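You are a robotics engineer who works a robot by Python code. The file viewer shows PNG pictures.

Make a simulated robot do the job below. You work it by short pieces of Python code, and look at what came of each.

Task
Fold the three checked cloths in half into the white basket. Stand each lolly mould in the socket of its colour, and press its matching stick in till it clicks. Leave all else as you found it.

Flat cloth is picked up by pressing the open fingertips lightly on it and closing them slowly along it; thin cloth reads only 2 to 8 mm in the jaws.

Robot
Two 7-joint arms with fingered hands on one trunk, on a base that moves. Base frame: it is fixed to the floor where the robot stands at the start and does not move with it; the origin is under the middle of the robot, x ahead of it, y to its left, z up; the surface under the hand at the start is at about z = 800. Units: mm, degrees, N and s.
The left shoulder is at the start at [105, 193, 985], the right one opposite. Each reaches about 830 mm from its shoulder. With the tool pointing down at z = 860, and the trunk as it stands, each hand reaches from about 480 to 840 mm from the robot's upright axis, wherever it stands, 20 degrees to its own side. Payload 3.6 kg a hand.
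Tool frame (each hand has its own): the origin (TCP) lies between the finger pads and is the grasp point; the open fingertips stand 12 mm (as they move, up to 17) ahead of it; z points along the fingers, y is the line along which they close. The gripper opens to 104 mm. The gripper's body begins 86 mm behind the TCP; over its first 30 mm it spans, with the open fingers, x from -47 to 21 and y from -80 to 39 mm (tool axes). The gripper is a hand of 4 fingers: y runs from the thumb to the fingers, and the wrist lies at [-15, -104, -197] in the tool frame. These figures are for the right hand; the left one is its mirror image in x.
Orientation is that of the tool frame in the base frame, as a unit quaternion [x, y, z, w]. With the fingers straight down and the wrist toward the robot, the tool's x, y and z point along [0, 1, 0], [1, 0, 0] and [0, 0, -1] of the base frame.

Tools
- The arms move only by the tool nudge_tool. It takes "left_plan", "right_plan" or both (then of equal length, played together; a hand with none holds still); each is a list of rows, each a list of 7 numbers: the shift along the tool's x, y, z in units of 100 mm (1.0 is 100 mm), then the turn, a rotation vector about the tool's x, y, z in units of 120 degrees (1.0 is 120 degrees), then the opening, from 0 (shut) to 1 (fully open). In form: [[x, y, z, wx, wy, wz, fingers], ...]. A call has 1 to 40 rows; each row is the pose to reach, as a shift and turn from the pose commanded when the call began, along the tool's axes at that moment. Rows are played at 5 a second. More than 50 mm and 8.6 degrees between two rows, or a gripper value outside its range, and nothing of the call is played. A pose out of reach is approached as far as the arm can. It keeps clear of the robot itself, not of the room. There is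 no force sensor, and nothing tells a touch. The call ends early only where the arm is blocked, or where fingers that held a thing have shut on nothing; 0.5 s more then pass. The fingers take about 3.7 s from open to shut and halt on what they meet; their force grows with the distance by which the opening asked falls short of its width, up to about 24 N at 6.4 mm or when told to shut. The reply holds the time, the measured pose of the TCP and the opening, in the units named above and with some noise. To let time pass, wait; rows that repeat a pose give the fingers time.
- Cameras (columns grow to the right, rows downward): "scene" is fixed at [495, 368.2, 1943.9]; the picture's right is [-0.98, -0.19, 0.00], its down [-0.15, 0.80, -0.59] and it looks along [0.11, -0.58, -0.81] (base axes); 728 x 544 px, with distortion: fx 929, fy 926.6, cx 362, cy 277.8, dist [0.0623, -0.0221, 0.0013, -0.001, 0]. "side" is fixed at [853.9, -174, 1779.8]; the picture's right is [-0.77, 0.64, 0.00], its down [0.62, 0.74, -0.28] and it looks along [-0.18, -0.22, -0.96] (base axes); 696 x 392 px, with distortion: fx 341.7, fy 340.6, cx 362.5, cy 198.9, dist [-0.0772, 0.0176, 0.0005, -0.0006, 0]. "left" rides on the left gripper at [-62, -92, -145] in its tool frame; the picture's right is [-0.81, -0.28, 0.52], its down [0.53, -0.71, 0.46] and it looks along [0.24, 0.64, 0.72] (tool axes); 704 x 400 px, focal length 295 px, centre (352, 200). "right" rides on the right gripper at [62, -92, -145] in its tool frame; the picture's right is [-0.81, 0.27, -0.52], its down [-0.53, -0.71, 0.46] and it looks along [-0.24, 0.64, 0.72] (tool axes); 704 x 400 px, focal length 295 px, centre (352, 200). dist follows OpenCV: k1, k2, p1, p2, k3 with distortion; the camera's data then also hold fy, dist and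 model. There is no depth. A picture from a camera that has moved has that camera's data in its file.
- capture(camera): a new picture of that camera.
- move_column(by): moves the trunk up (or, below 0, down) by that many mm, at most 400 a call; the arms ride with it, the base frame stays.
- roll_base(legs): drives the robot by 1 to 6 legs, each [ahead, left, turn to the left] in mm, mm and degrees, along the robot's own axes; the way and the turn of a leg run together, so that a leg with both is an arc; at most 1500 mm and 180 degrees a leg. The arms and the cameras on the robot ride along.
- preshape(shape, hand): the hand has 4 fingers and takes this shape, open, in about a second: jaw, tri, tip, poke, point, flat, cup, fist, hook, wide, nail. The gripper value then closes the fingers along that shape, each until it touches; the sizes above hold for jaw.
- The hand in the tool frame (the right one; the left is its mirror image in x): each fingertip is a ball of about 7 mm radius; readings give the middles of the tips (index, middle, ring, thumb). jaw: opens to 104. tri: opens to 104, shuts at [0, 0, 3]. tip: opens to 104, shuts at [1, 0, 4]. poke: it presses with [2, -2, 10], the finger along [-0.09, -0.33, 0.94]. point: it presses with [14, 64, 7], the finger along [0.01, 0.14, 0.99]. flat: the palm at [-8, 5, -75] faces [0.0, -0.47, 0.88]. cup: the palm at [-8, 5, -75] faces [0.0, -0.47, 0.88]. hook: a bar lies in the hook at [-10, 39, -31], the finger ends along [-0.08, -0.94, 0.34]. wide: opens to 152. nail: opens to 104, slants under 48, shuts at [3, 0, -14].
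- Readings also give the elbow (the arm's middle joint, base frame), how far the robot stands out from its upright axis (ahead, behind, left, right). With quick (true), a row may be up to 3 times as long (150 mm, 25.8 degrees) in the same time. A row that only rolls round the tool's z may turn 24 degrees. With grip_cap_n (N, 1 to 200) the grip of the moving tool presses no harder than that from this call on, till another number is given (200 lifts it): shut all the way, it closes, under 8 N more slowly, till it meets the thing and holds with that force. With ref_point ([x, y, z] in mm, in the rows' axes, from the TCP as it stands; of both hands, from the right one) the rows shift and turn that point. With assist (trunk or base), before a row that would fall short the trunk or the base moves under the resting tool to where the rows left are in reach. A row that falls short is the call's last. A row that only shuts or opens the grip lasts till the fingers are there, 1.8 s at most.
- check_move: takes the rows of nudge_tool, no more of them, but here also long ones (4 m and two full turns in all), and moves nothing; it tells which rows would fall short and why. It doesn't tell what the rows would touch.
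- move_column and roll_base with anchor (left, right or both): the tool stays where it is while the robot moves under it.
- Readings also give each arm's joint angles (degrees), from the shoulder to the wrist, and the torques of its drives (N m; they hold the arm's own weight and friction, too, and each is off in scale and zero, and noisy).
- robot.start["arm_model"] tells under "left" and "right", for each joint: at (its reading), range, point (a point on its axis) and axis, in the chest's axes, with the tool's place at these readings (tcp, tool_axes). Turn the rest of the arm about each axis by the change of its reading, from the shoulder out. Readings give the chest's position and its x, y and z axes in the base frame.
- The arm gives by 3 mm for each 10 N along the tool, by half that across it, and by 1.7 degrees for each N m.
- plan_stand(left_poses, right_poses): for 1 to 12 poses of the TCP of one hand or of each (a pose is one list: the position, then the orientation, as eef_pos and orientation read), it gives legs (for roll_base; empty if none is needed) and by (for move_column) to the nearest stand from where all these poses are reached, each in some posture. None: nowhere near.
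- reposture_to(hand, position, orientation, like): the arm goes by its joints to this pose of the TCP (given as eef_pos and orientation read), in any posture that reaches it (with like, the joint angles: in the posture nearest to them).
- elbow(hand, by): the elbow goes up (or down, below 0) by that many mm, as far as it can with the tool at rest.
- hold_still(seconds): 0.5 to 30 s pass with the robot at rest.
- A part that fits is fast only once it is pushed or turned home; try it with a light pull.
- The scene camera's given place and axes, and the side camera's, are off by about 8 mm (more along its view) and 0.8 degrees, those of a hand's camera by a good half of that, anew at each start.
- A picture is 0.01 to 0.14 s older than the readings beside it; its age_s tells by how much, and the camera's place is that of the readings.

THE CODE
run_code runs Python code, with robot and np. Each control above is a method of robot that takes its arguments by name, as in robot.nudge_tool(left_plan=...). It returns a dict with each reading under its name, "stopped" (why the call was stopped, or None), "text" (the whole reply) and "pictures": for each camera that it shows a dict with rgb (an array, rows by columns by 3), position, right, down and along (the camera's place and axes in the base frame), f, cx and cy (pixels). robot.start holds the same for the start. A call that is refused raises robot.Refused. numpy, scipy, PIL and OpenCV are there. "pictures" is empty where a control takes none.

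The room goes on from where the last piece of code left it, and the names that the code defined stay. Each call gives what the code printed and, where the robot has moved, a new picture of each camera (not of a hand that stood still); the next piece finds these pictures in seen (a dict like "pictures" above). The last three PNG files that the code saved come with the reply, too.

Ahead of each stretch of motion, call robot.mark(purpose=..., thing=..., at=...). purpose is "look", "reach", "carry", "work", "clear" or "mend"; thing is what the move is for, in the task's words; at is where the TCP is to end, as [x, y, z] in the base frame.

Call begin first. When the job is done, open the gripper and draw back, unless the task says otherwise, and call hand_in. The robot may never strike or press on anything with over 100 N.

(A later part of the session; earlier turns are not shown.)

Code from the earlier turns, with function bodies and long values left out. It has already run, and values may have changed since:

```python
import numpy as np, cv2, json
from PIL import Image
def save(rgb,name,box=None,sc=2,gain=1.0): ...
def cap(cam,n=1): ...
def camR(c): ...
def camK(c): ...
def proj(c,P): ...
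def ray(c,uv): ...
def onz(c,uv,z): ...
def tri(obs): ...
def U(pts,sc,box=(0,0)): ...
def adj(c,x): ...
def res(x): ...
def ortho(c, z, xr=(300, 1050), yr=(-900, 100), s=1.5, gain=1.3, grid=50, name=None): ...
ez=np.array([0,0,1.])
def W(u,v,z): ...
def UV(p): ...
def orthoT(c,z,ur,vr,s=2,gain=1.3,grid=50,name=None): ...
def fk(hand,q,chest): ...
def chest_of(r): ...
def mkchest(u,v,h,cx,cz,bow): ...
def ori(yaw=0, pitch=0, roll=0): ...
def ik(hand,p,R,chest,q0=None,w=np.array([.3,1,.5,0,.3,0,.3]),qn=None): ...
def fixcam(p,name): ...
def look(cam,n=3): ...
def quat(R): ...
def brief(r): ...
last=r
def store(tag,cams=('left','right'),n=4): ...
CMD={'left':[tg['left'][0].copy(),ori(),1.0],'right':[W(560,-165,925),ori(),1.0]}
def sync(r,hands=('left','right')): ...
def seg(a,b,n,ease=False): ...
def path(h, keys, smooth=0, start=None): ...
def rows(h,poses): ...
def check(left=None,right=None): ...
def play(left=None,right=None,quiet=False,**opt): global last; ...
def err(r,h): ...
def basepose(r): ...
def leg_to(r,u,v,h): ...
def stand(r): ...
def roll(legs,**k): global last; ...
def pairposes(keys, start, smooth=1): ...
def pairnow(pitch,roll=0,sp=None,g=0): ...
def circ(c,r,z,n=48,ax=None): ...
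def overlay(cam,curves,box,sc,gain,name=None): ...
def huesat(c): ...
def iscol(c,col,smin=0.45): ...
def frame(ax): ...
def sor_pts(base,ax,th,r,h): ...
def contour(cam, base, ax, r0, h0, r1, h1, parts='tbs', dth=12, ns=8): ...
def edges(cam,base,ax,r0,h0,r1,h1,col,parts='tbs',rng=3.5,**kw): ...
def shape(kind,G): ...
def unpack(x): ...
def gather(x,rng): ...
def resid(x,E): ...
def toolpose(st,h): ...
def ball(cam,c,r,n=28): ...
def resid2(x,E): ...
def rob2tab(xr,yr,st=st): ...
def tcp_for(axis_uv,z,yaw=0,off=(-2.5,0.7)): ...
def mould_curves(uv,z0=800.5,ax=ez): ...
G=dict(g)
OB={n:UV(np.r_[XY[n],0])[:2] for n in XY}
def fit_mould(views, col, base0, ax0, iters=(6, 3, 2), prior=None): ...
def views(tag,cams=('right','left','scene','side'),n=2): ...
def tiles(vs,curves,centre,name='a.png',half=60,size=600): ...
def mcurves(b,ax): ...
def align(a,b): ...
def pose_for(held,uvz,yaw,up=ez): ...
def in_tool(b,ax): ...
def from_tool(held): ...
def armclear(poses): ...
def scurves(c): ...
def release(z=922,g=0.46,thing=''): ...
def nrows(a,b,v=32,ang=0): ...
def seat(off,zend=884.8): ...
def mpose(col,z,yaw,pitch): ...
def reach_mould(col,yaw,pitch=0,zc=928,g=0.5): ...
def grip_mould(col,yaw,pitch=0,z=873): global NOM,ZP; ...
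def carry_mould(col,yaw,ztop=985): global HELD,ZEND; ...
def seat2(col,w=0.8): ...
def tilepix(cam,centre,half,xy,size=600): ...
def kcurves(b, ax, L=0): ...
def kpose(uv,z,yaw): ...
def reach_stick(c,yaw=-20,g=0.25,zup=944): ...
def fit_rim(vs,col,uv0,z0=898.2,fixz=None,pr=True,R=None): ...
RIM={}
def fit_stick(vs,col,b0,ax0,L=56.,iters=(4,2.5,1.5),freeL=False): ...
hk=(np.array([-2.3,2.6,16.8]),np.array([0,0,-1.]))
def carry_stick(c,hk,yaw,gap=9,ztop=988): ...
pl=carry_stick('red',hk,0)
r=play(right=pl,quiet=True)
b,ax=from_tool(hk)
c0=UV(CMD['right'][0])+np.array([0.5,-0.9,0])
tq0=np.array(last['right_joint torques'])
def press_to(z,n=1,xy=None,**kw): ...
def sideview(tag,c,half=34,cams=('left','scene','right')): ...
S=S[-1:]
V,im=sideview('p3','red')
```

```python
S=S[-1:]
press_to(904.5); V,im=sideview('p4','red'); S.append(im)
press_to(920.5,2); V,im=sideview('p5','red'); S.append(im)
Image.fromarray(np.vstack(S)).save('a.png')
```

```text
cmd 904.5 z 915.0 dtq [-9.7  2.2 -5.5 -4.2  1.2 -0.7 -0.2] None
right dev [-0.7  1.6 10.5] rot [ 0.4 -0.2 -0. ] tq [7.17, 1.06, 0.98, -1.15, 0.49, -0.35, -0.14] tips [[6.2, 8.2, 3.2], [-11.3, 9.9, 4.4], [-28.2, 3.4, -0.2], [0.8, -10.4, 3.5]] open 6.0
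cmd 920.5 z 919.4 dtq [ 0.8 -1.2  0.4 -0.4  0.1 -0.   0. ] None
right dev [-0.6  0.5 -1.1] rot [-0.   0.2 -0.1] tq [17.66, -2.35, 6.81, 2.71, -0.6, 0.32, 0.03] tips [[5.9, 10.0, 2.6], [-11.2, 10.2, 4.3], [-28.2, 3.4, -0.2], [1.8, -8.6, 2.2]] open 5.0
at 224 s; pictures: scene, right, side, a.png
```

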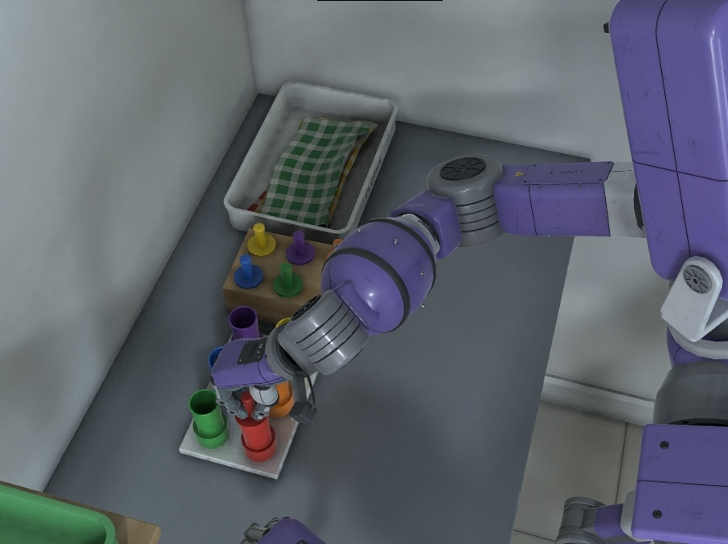

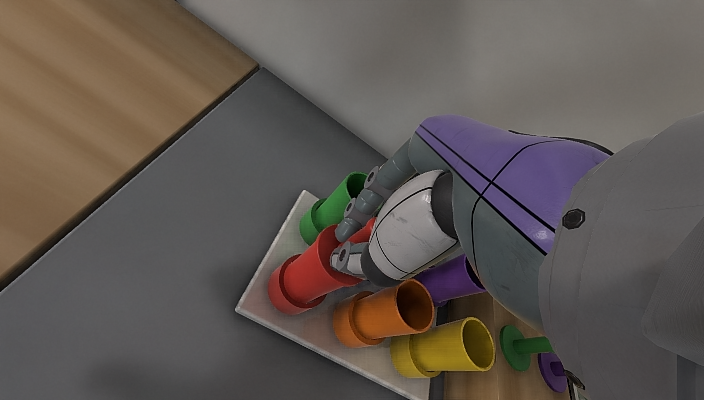

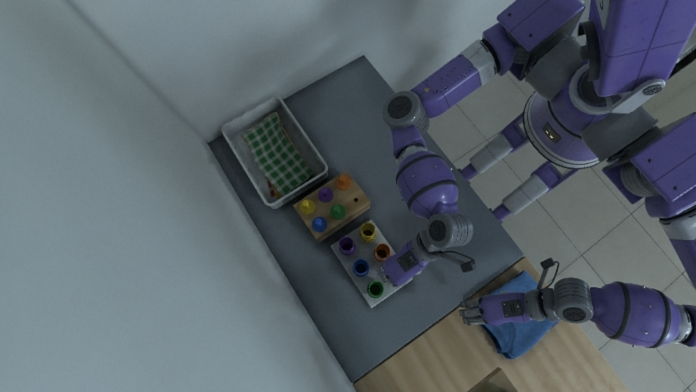

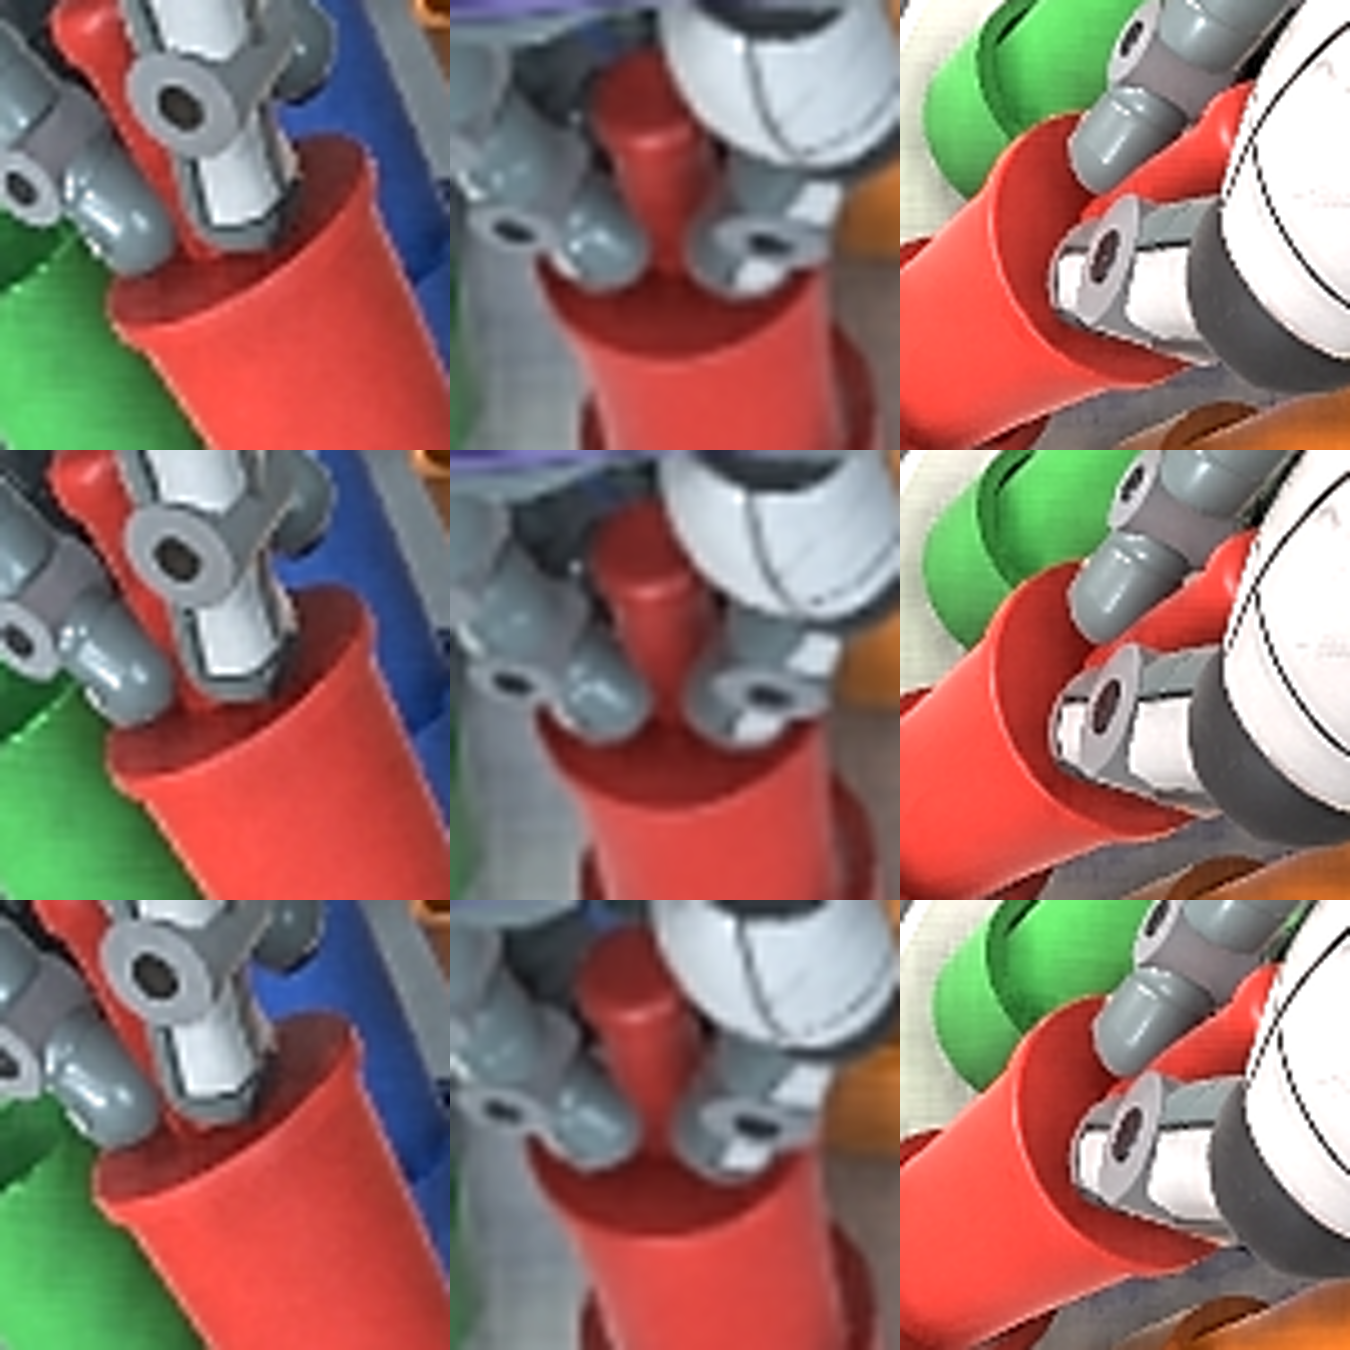

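```python
def let_go(c,zseat,ztop=962):
    p=UV(CMD['right'][0])
    r=play(right=path('right',[((p[0],p[1],zseat),None,None,1)]),quiet=True)
    robot.mark(purpose='clear',thing=c+' stick',at=W(p[0],p[1],ztop).round().tolist())
    r=play(right=path('right',[(None,None,0.25,1),((p[0],p[1],zseat+12),None,None,1),((p[0],p[1],ztop),None,None,2)]),quiet=True); print(r['stopped'],r['right_opening'],UV(np.array(r['right_eef_pos'])))
    return r
r=let_go('red',915.0)
V=views('k3')
b=W(*UV(RIM['red'])[:2],898.5)
tiles(V,kcurves(b,ez)+scurves('red'),b,'a.png',half=70)
```

```text
None 25.9 [751.7 -88.3 962.1]
at 227 s; pictures: scene, right, side, a.png
```

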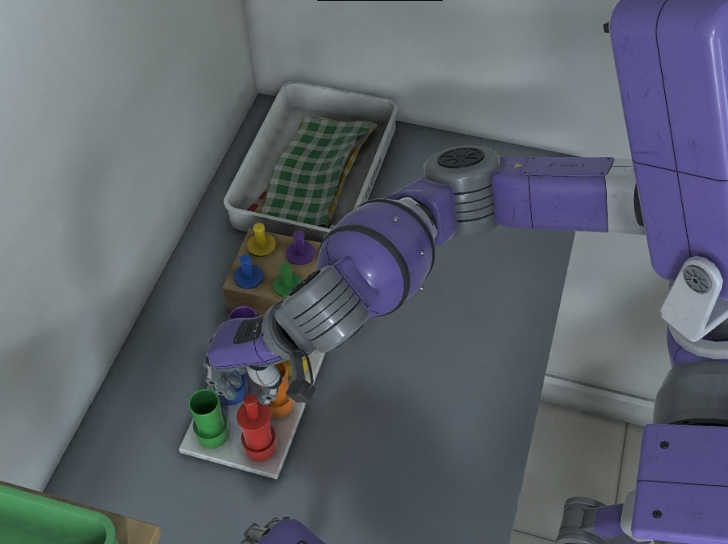

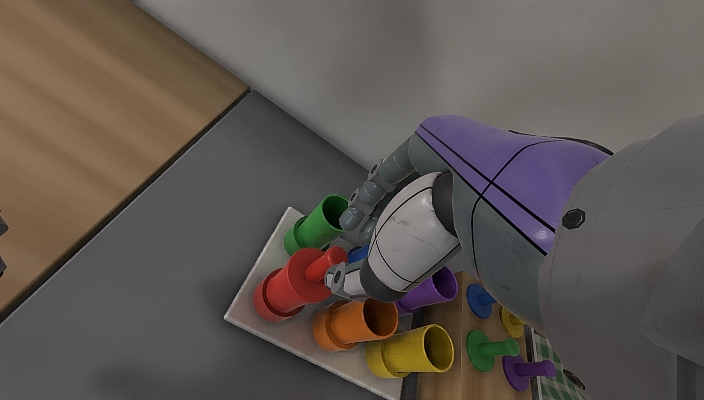

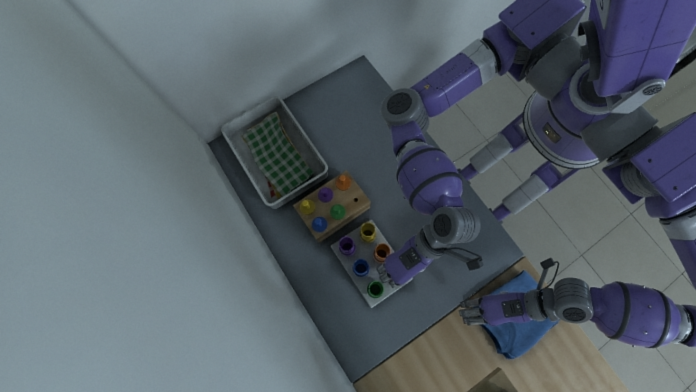

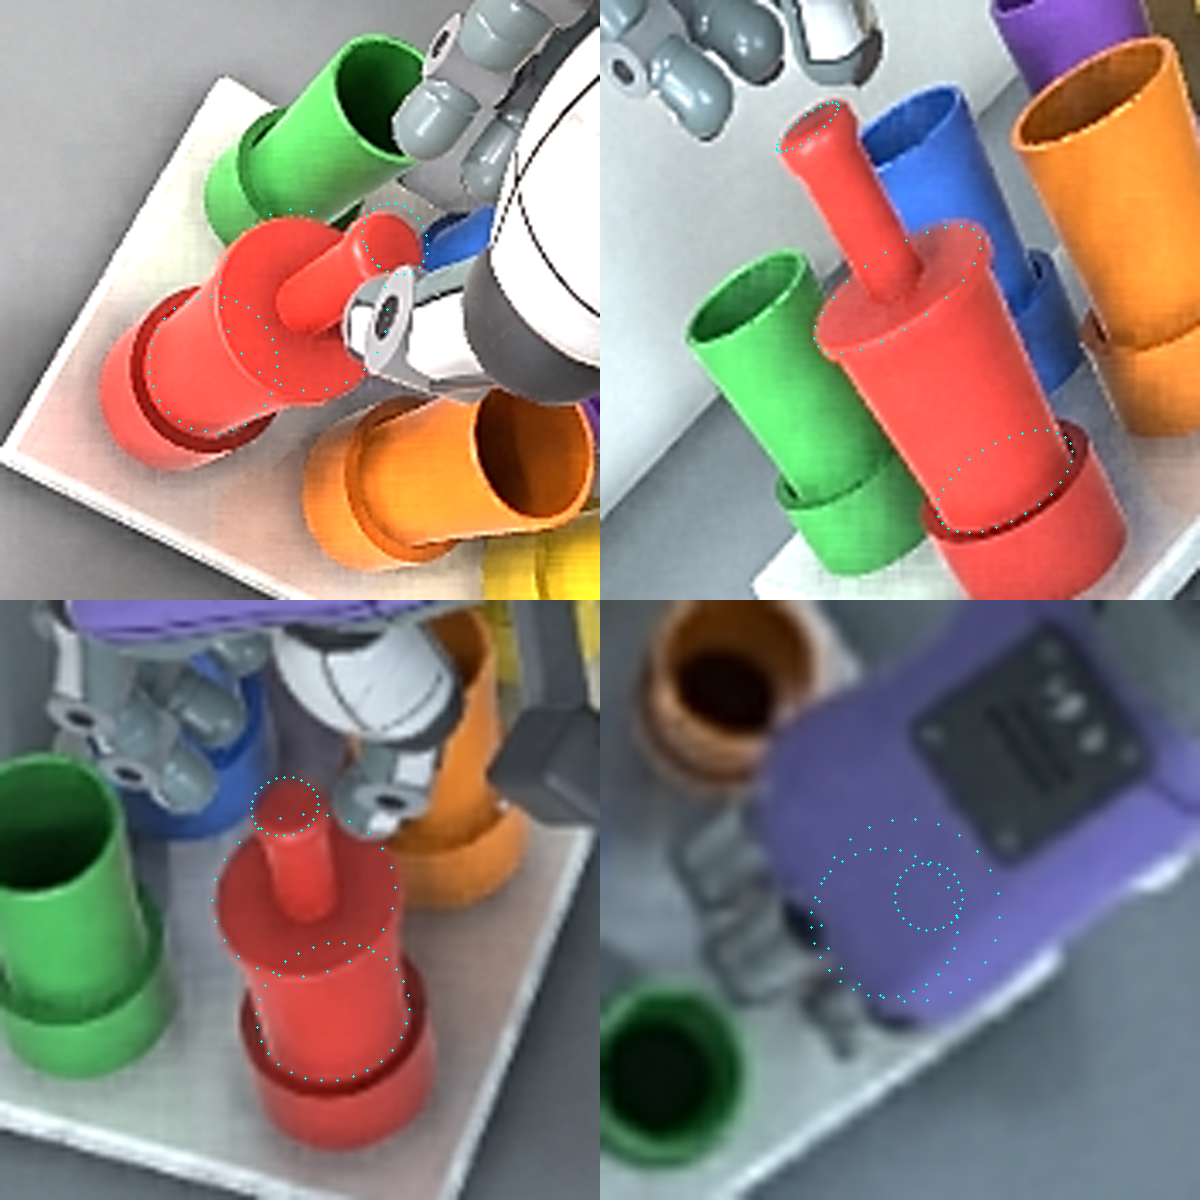

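```python
HX=np.array([-2.3,1.5,0])
def take_stick(c,yaw=-20,zlift=985):
    pl=reach_stick(c,yaw); print([UV(q[0]).round() for q in pl])
    r=play(right=pl,quiet=True); err(r,'right')
    if r['stopped'] or np.linalg.norm(np.array(r['right_eef_pos'])-pl[-1][0])>2.5: print('STOP',r['stopped']); return False
    r=play(right=path('right',[(None,None,0.0,1)]),quiet=True,grip_cap_n=16); err(r,'right')
    if r['stopped'] or not 3<r['right_opening']<12: print('STOP',r['stopped']); return False
    p=UV(CMD['right'][0])
    robot.mark(purpose='carry',thing=c+' stick',at=W(*OB['s_'+c],915).round().tolist())
    r=play(right=path('right',[((p[0],p[1],895),None,None,1),((p[0],p[1],zlift),None,None,3)]),quiet=True); err(r,'right'); print(r['stopped'])
    return True
HK0=(np.array([-2.3,2.6,16.8]),np.array([0,0,-1.]))
def look_held(c):
    V=views('h'+c)
    b,ax=fit_stick(V,c,*from_tool(HK0)); h=in_tool(b,ax)
    b0,a0=from_tool(HK0)
    tiles([V[0],V[2]],kcurves(b0,a0,56),b-5*ez,'a.png',half=55,size=700)
    return V,h
if take_stick('orange'): V,h=look_held('orange')
```

```text
[array([ 750., -117.,  959.]), array([ 748., -146.,  957.]), array([ 746., -175.,  954.]), array([ 744., -204.,  951.]), array([ 742., -232.,  948.]), array([ 739., -261.,  946.]), array([ 737., -290.,  943.]), array([ 735., -319.,  940.]), array([ 733., -348.,  938.]), array([ 731., -369.,  932.]), array([ 731., -377.,  920.]), array([ 731., -377.,  906.]), array([ 731., -377.,  894.]), array([ 731., -377.,  882.])]
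right dev [-0.9  0.6 -0.1] rot [ 0.1 -0.1  0.1] tq [13.23, 3.37, 6.71, 2.31, -0.7, 0.25, 0.0] tips [[6.0, 20.2, 4.8], [-11.0, 19.4, 4.3], [-28.5, 20.6, -0.4], [0.1, -21.7, 3.5]] open 25.9
right dev [-0.9  0.6  0. ] rot [ 0.1 -0.1  0.1] tq [13.54, 3.94, 6.74, 2.5, -0.58, 0.19, -0.02] tips [[6.1, 7.5, 3.8], [-11.7, 10.4, 3.9], [-27.6, 2.2, -0.2], [0.7, -10.7, 1.7]] open 6.0
right dev [-0.7  0.4  0.5] rot [0.  0.  0.2] tq [14.49, 2.28, 6.68, 1.2, -0.67, 0.26, -0.03] tips [[6.1, 7.5, 3.8], [-11.9, 10.8, 3.9], [-27.6, 2.2, -0.2], [0.7, -10.7, 1.7]] open 5.8
None
orange disc [ 730.2 -380.5  967.7] tilt [1. 0.] L,r [56.   3.9] sd [0.3 0.4 0.6] [0.3 0.5] [('right', 'd', 5), ('right', 'b', 9), ('right', 'h', 7), ('scene', 'd', 7), ('scene', 'b', 16), ('scene', 'h', 12)]
in tool [-3.9  1.7 17.8] [0.4 0.9]
at 233 s; pictures: scene, right, side, a.png
```

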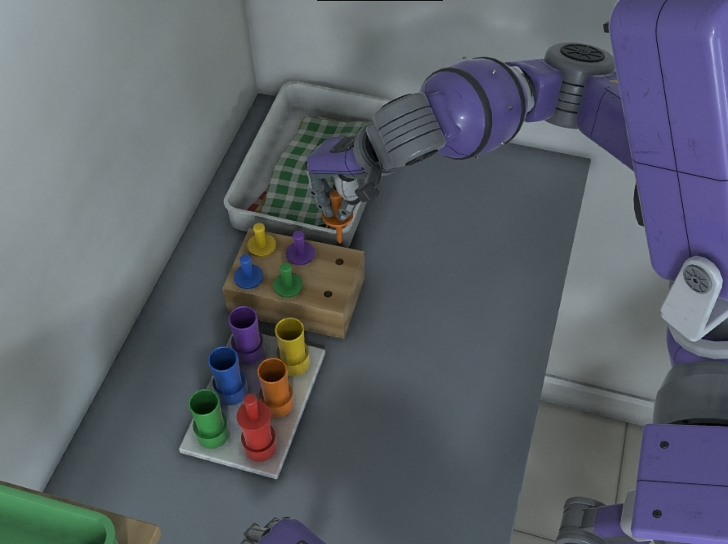

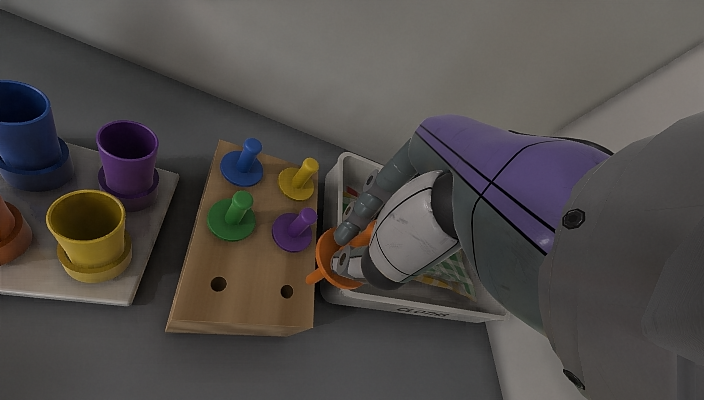

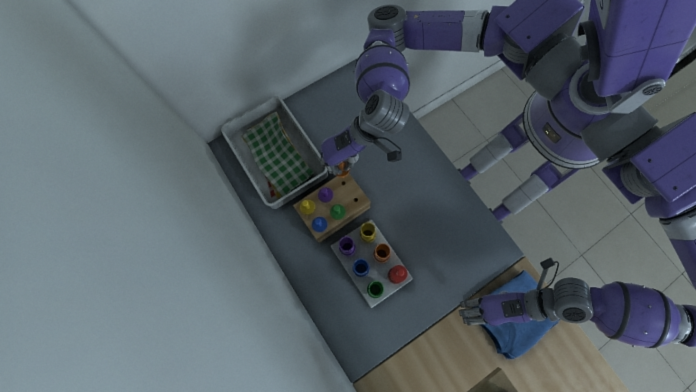

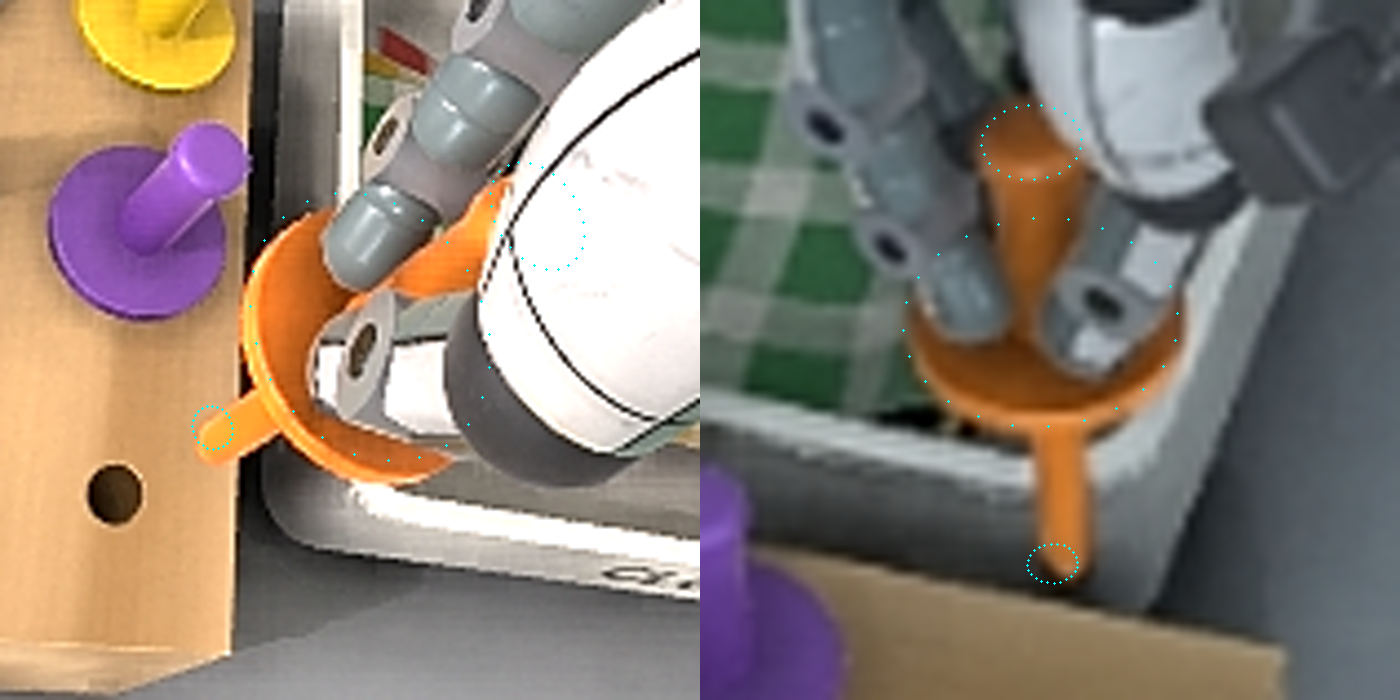

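```python
def mkheld(b,t):
    a=np.array([np.radians(t[0]),np.radians(t[1]),-1.]); return np.array(b,float),a/np.linalg.norm(a)
def bring(c,hk,yaw,**kw):
    pl=carry_stick(c,hk,yaw,**kw); r=play(right=pl,quiet=True); err(r,'right'); print(r['stopped'])
    V=views('b'+c); b,ax=from_tool(hk); print('disc',UV(b),'rim',UV(RIM[c]))
    tiles(V,kcurves(b,ax)+[circ(RIM[c],G['m_r1'],UV(RIM[c])[2],30)],b,'a.png',half=50)
    return V
hk=mkheld((-3.4,1.6,17.1),(0.3,0.9))
V=bring('orange',hk,0)
```

```text
right dev [-0.5  0.2 -0.8] rot [-0.3  0.1 -0.1] tq [16.65, 0.06, 6.86, 2.53, -0.64, 0.38, -0.05] tips [[6.1, 7.5, 3.8], [-10.3, 10.0, 4.4], [-27.6, 2.2, -0.2], [-0.3, -11.2, 2.4]] open 4.6
None
disc [ 753.5 -159.7  907. ] rim [ 754.  -159.9  899.2]
at 236 s; pictures: scene, right, side, a.png
```

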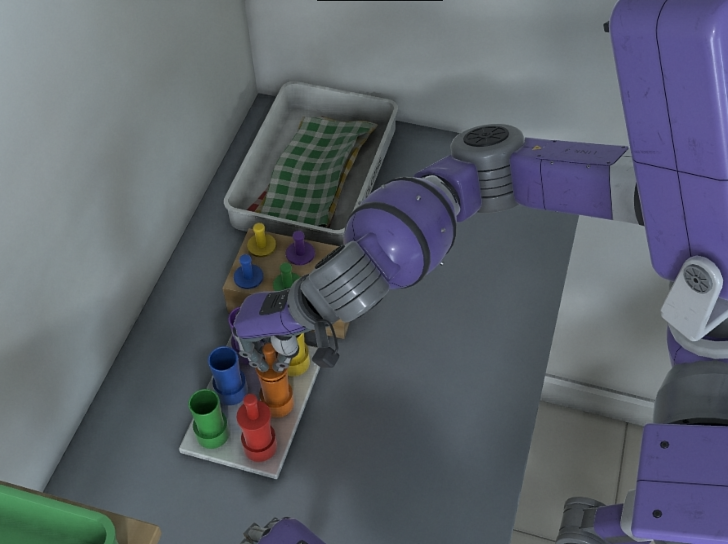

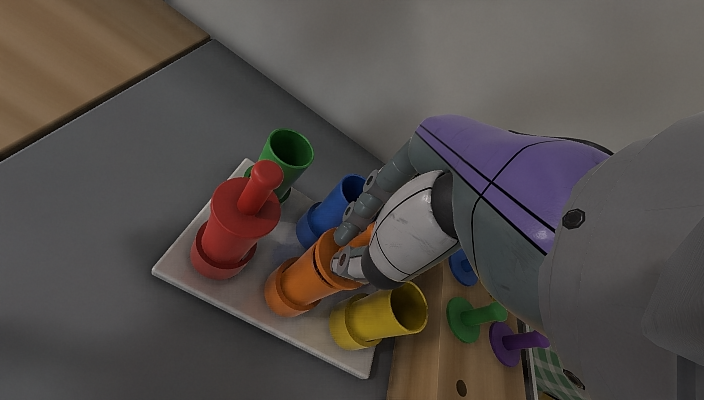

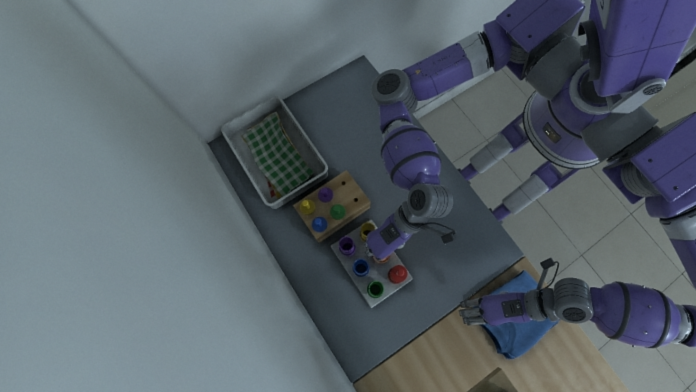

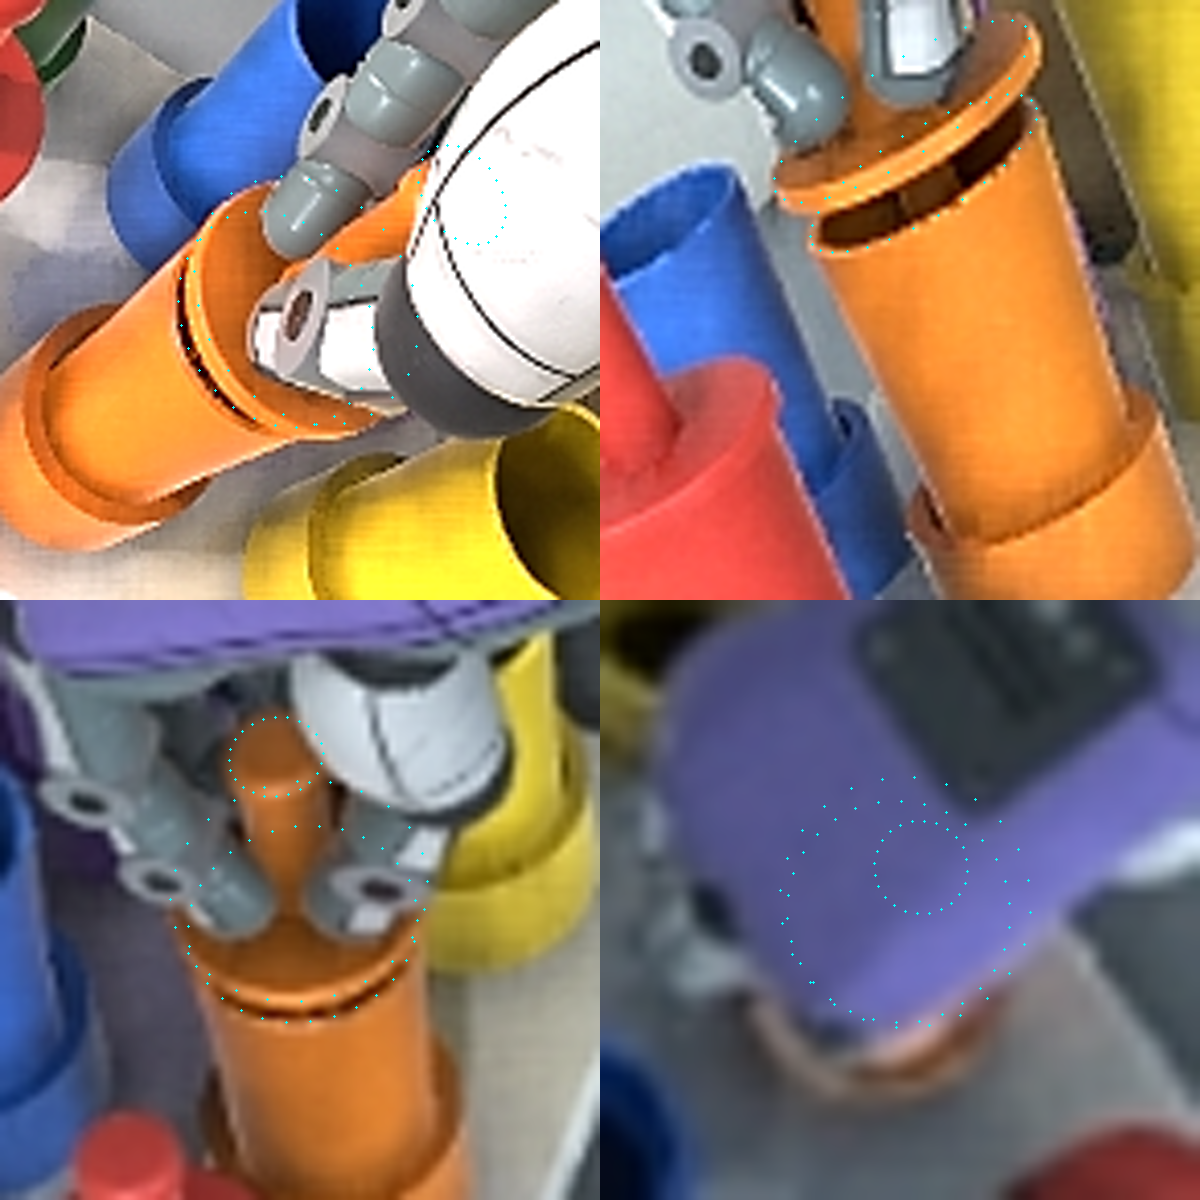

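```python
def press_home(c,hk,dxy=(0.4,-0.4),deep=11.3,cams=('left','scene','right')):
    global tq0
    p=UV(CMD['right'][0])+np.r_[dxy,0]; tq0=np.array(last['right_joint torques']); zc=898.8+hk[0][2]
    robot.mark(purpose='work',thing=c+' stick',at=W(p[0],p[1],zc).round().tolist())
    r=play(right=path('right',[((p[0],p[1],zc+1),None,None,1),((p[0],p[1],zc-deep),None,None,3)]),quiet=True)
    zs=r['right_eef_pos'][2]; print('pressed z',zs,'dtq',(np.array(r['right_joint torques'])-tq0).round(1),r['stopped']); err(r,'right')
    V,i1=sideview('p'+c,c,cams=cams)
    press_to(zs+6,2); V,i2=sideview('q'+c,c,cams=cams)
    Image.fromarray(np.vstack([i1,i2])).save('a.png'); return zs
zs=press_home('orange',hk)
```

```text
pressed z 915.0 dtq [-8.8  2.5 -5.6 -3.3  1.1 -1.2 -0.2] None
right dev [-0.6  2.1 10.4] rot [ 0.2 -0.3  0. ] tq [7.88, 2.6, 1.26, -0.73, 0.45, -0.87, -0.25] tips [[5.9, 6.6, 3.9], [-10.3, 10.0, 4.4], [-27.6, 2.2, -0.2], [1.0, -10.9, 2.1]] open 4.3
cmd 921.0 z 921.0 dtq [ 0.5 -1.  -0.   0.1  0.  -0.2  0. ] None
right dev [-0.5  0.2  0. ] rot [-0.  -0.1 -0. ] tq [17.16, -0.94, 6.85, 2.64, -0.62, 0.23, -0.01] tips [[5.9, 6.6, 3.9], [-11.8, 10.2, 4.9], [-28.3, 1.6, 0.3], [0.5, -9.9, 3.9]] open 2.9
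at 238 s; pictures: scene, right, side, a.png
```

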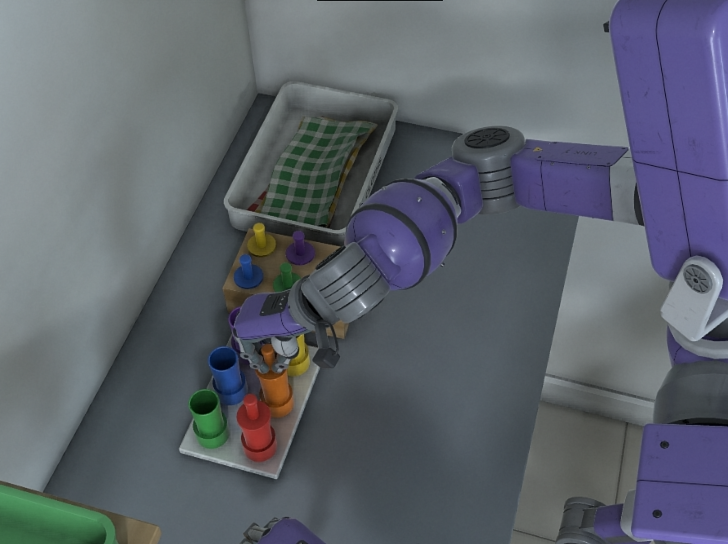

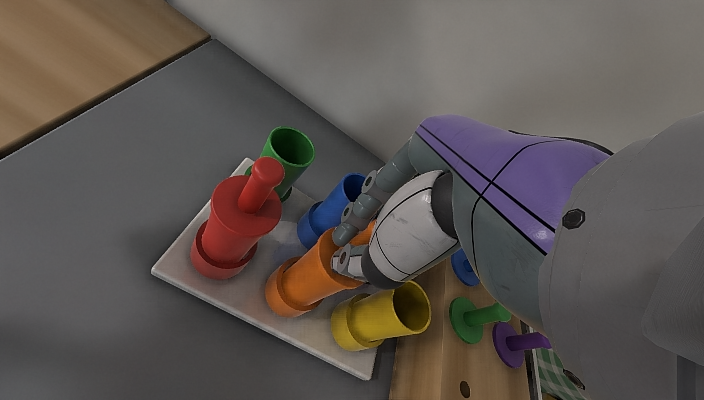

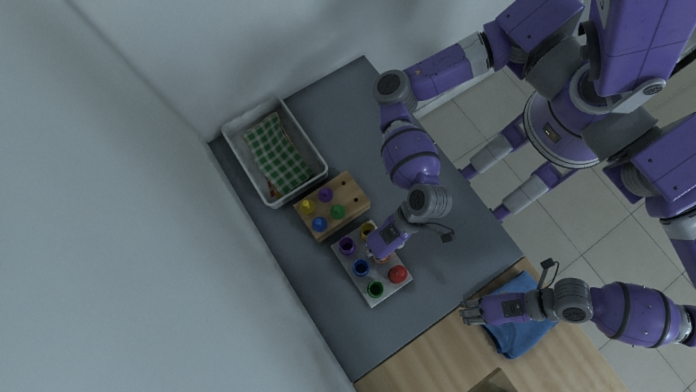

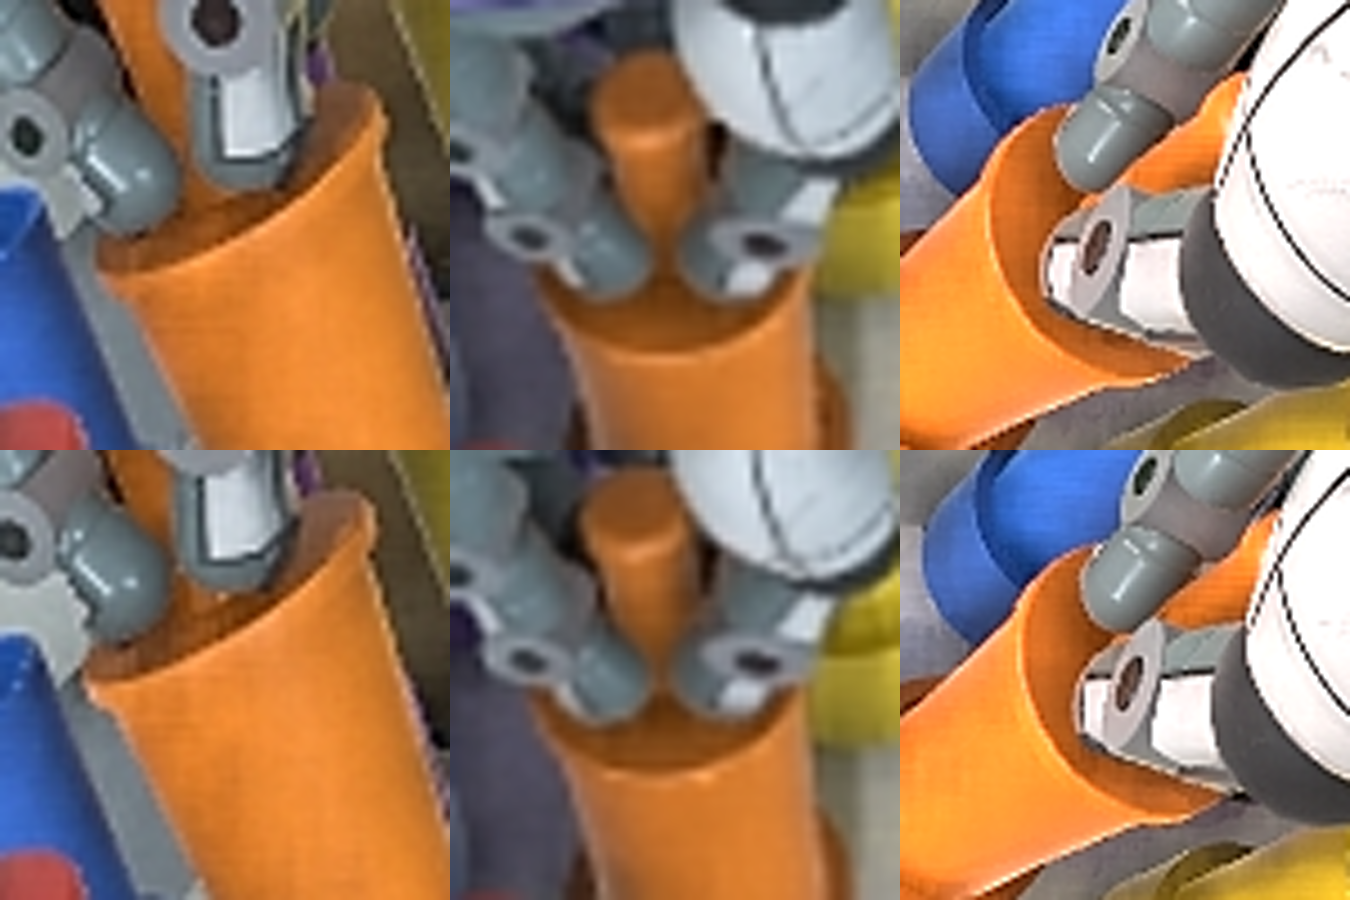

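```python
r=let_go('orange',zs)
HX=np.array([-1.8,1.5,0])
if take_stick('green'):
    V,h=look_held('green')
    for c in ('green','blue','purple','yellow'): RIM[c]=fit_rim(V,c,UV(RIM[c])[:2])
```

```text
None 28.3 [ 751.5 -156.6  962. ]
[array([ 759., -183.,  958.]), array([ 765., -210.,  953.]), array([ 771., -236.,  948.]), array([ 777., -263.,  944.]), array([ 783., -289.,  940.]), array([ 787., -309.,  932.]), array([ 789., -316.,  920.]), array([ 789., -316.,  906.]), array([ 789., -316.,  894.]), array([ 789., -316.,  882.])]
right dev [-0.6  0.4 -0.3] rot [0.  0.2 0.1] tq [15.91, 2.25, 6.69, 2.83, -0.7, 0.23, 0.03] tips [[6.4, 20.0, 2.8], [-11.3, 20.1, 3.1], [-28.4, 20.3, -0.2], [-0.2, -20.9, 2.8]] open 28.3
right dev [-0.7  0.5  0.3] rot [0.1 0.1 0.1] tq [15.47, 2.08, 6.39, 2.3, -0.53, 0.15, -0.05] tips [[6.4, 6.8, 4.9], [-11.3, 9.0, 3.8], [-27.8, 1.6, -0.2], [0.1, -12.2, 3.1]] open 3.8
right dev [-0.8  0.4 -0.9] rot [-0.1  0.1  0.1] tq [16.57, 1.12, 6.81, 1.89, -0.68, 0.38, 0.01] tips [[7.7, 4.1, 4.5], [-10.2, 10.3, 3.4], [-28.1, 1.0, -0.1], [0.6, -9.7, 1.9]] open 2.9
None
green disc [ 788.2 -318.1  967.2] tilt [ 0.2 -0.5] L,r [56.   3.8] sd [0.3 0.4 0.8] [0.4 0.6] [('right', 'd', 11), ('right', 'b', 4), ('right', 'h', 8), ('scene', 'd', 5), ('scene', 'b', 18), ('scene', 'h', 8)]
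in tool [-2.5  1.2 16.9] [-0.5  0.2]
green rim [821.6 -91.1 899.6] off [-0.4 -0.2] [('left', 24), ('scene', 22), ('side', 10)]
blue rim [ 823.2 -158.1  899.8] off [1.  0.6] [('right', 10), ('left', 17), ('scene', 28), ('side', 28)]
purple rim [ 821.4 -228.1  897.7] off [ 0.2 -1.2] [('right', 5), ('left', 7), ('scene', 24), ('side', 10)]
yellow rim [ 753.  -226.5  898.8] off [-0.4  0.1] [('right', 23), ('left', 6), ('scene', 20), ('side', 13)]
at 248 s; pictures: scene, right, side, a.png
```

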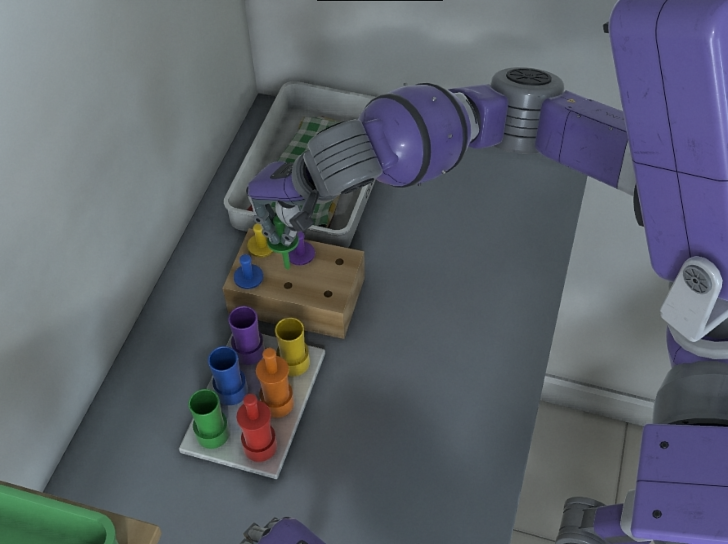

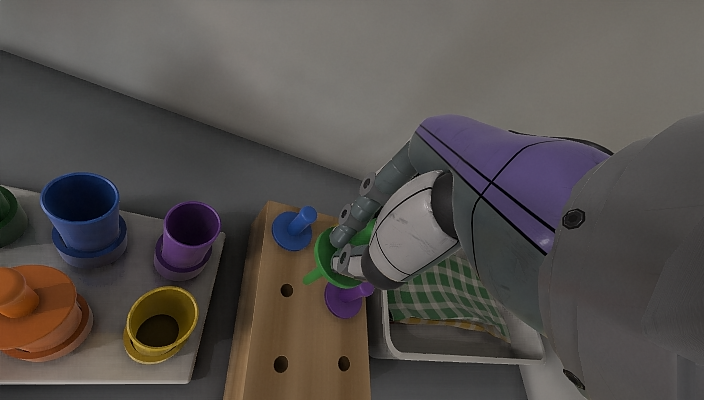

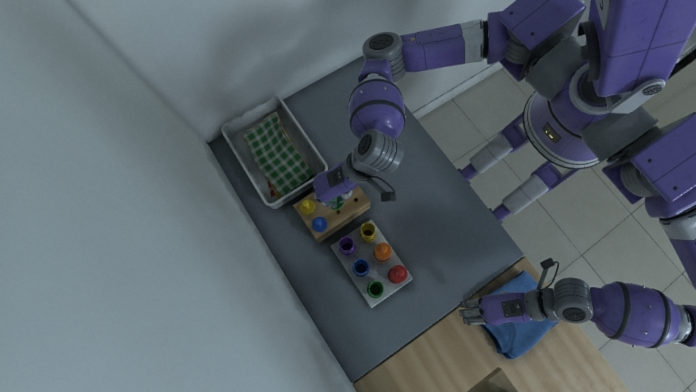

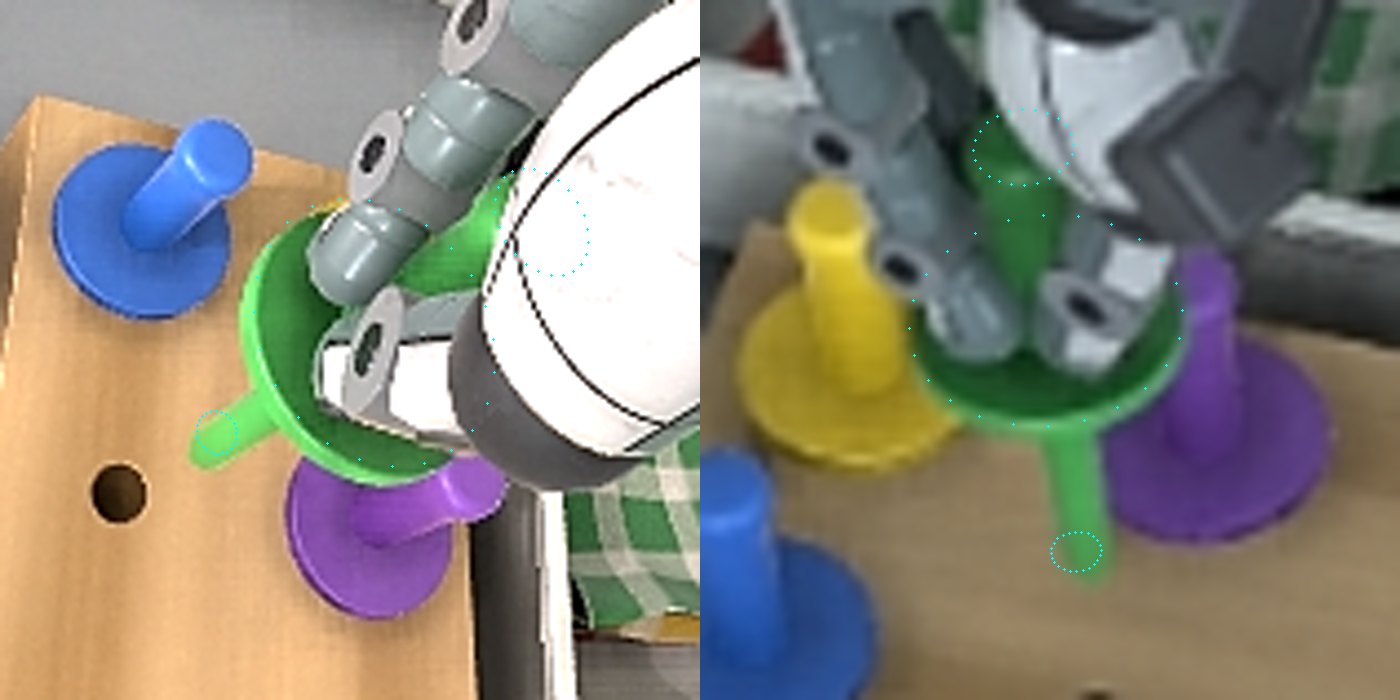

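```python
h0=mkheld((-2.5,1.2,16.9),(-3,1.2))
b,ax=fit_stick(V,'green',*from_tool(h0),iters=(3,2,1.5)); h=in_tool(b,ax)
tiles([V[0],V[2]],kcurves(b,ax,56),b-5*ez,'a.png',half=55,size=700)
```

```text
green disc [ 788.1 -317.6  966.9] tilt [ 1.3 -2.7] L,r [56.   3.9] sd [0.3 0.5 0.9] [0.9 1.6] [('right', 'd', 10), ('right', 'b', 5), ('right', 'h', 8), ('scene', 'd', 4), ('scene', 'b', 12), ('scene', 'h', 8)]
in tool [-2.2  0.9 17.2] [-2.2  2.1]
at 248 s; pictures: a.png
```

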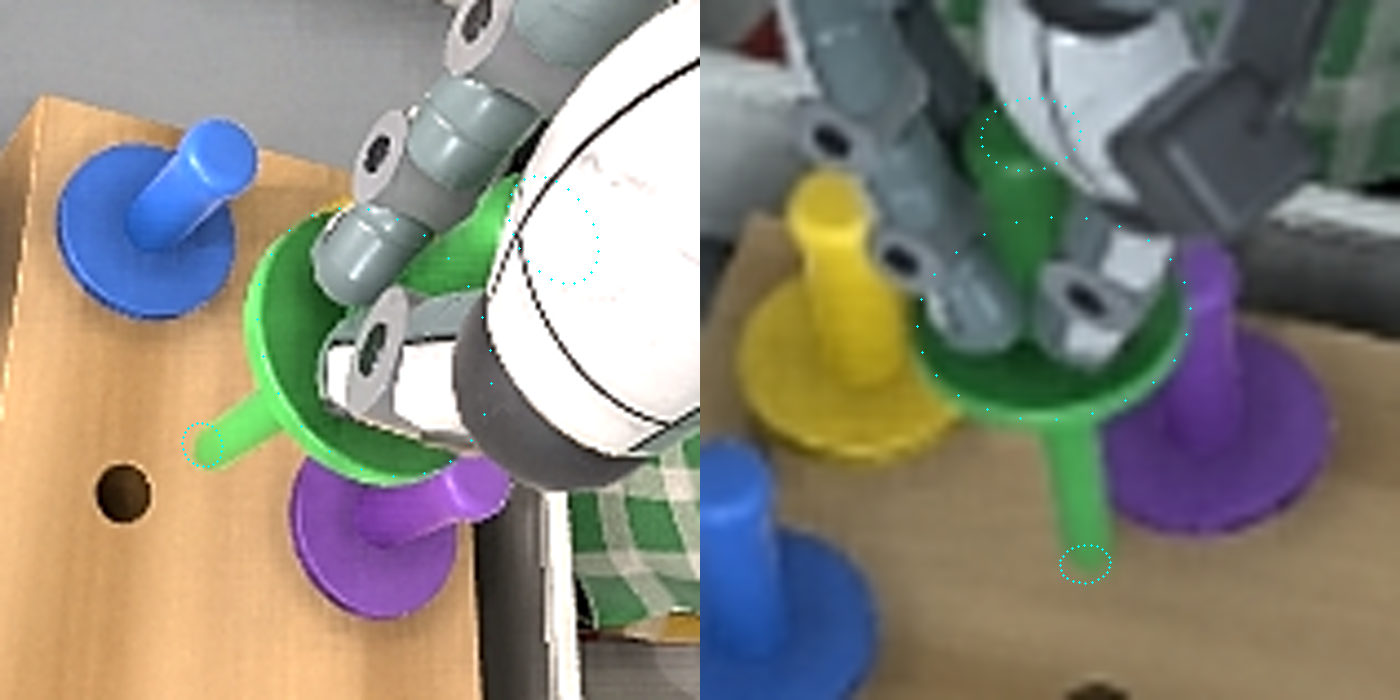

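```python
hk=mkheld((-2.6,1.4,17.0),(-1.5,1.8))
V=bring('green',hk,12)
```

```text
right dev [-0.8  0.4 -0.7] rot [-0.2  0.2  0. ] tq [18.25, -1.95, 6.42, 2.57, -0.52, 0.57, -0.05] tips [[6.4, 2.8, 4.3], [-12.0, 11.1, 3.8], [-28.1, 1.0, -0.1], [0.0, -9.6, 2.0]] open 1.7
None
disc [820.7 -90.7 907.1] rim [821.6 -91.1 899.6]
at 250 s; pictures: scene, right, side, a.png
```

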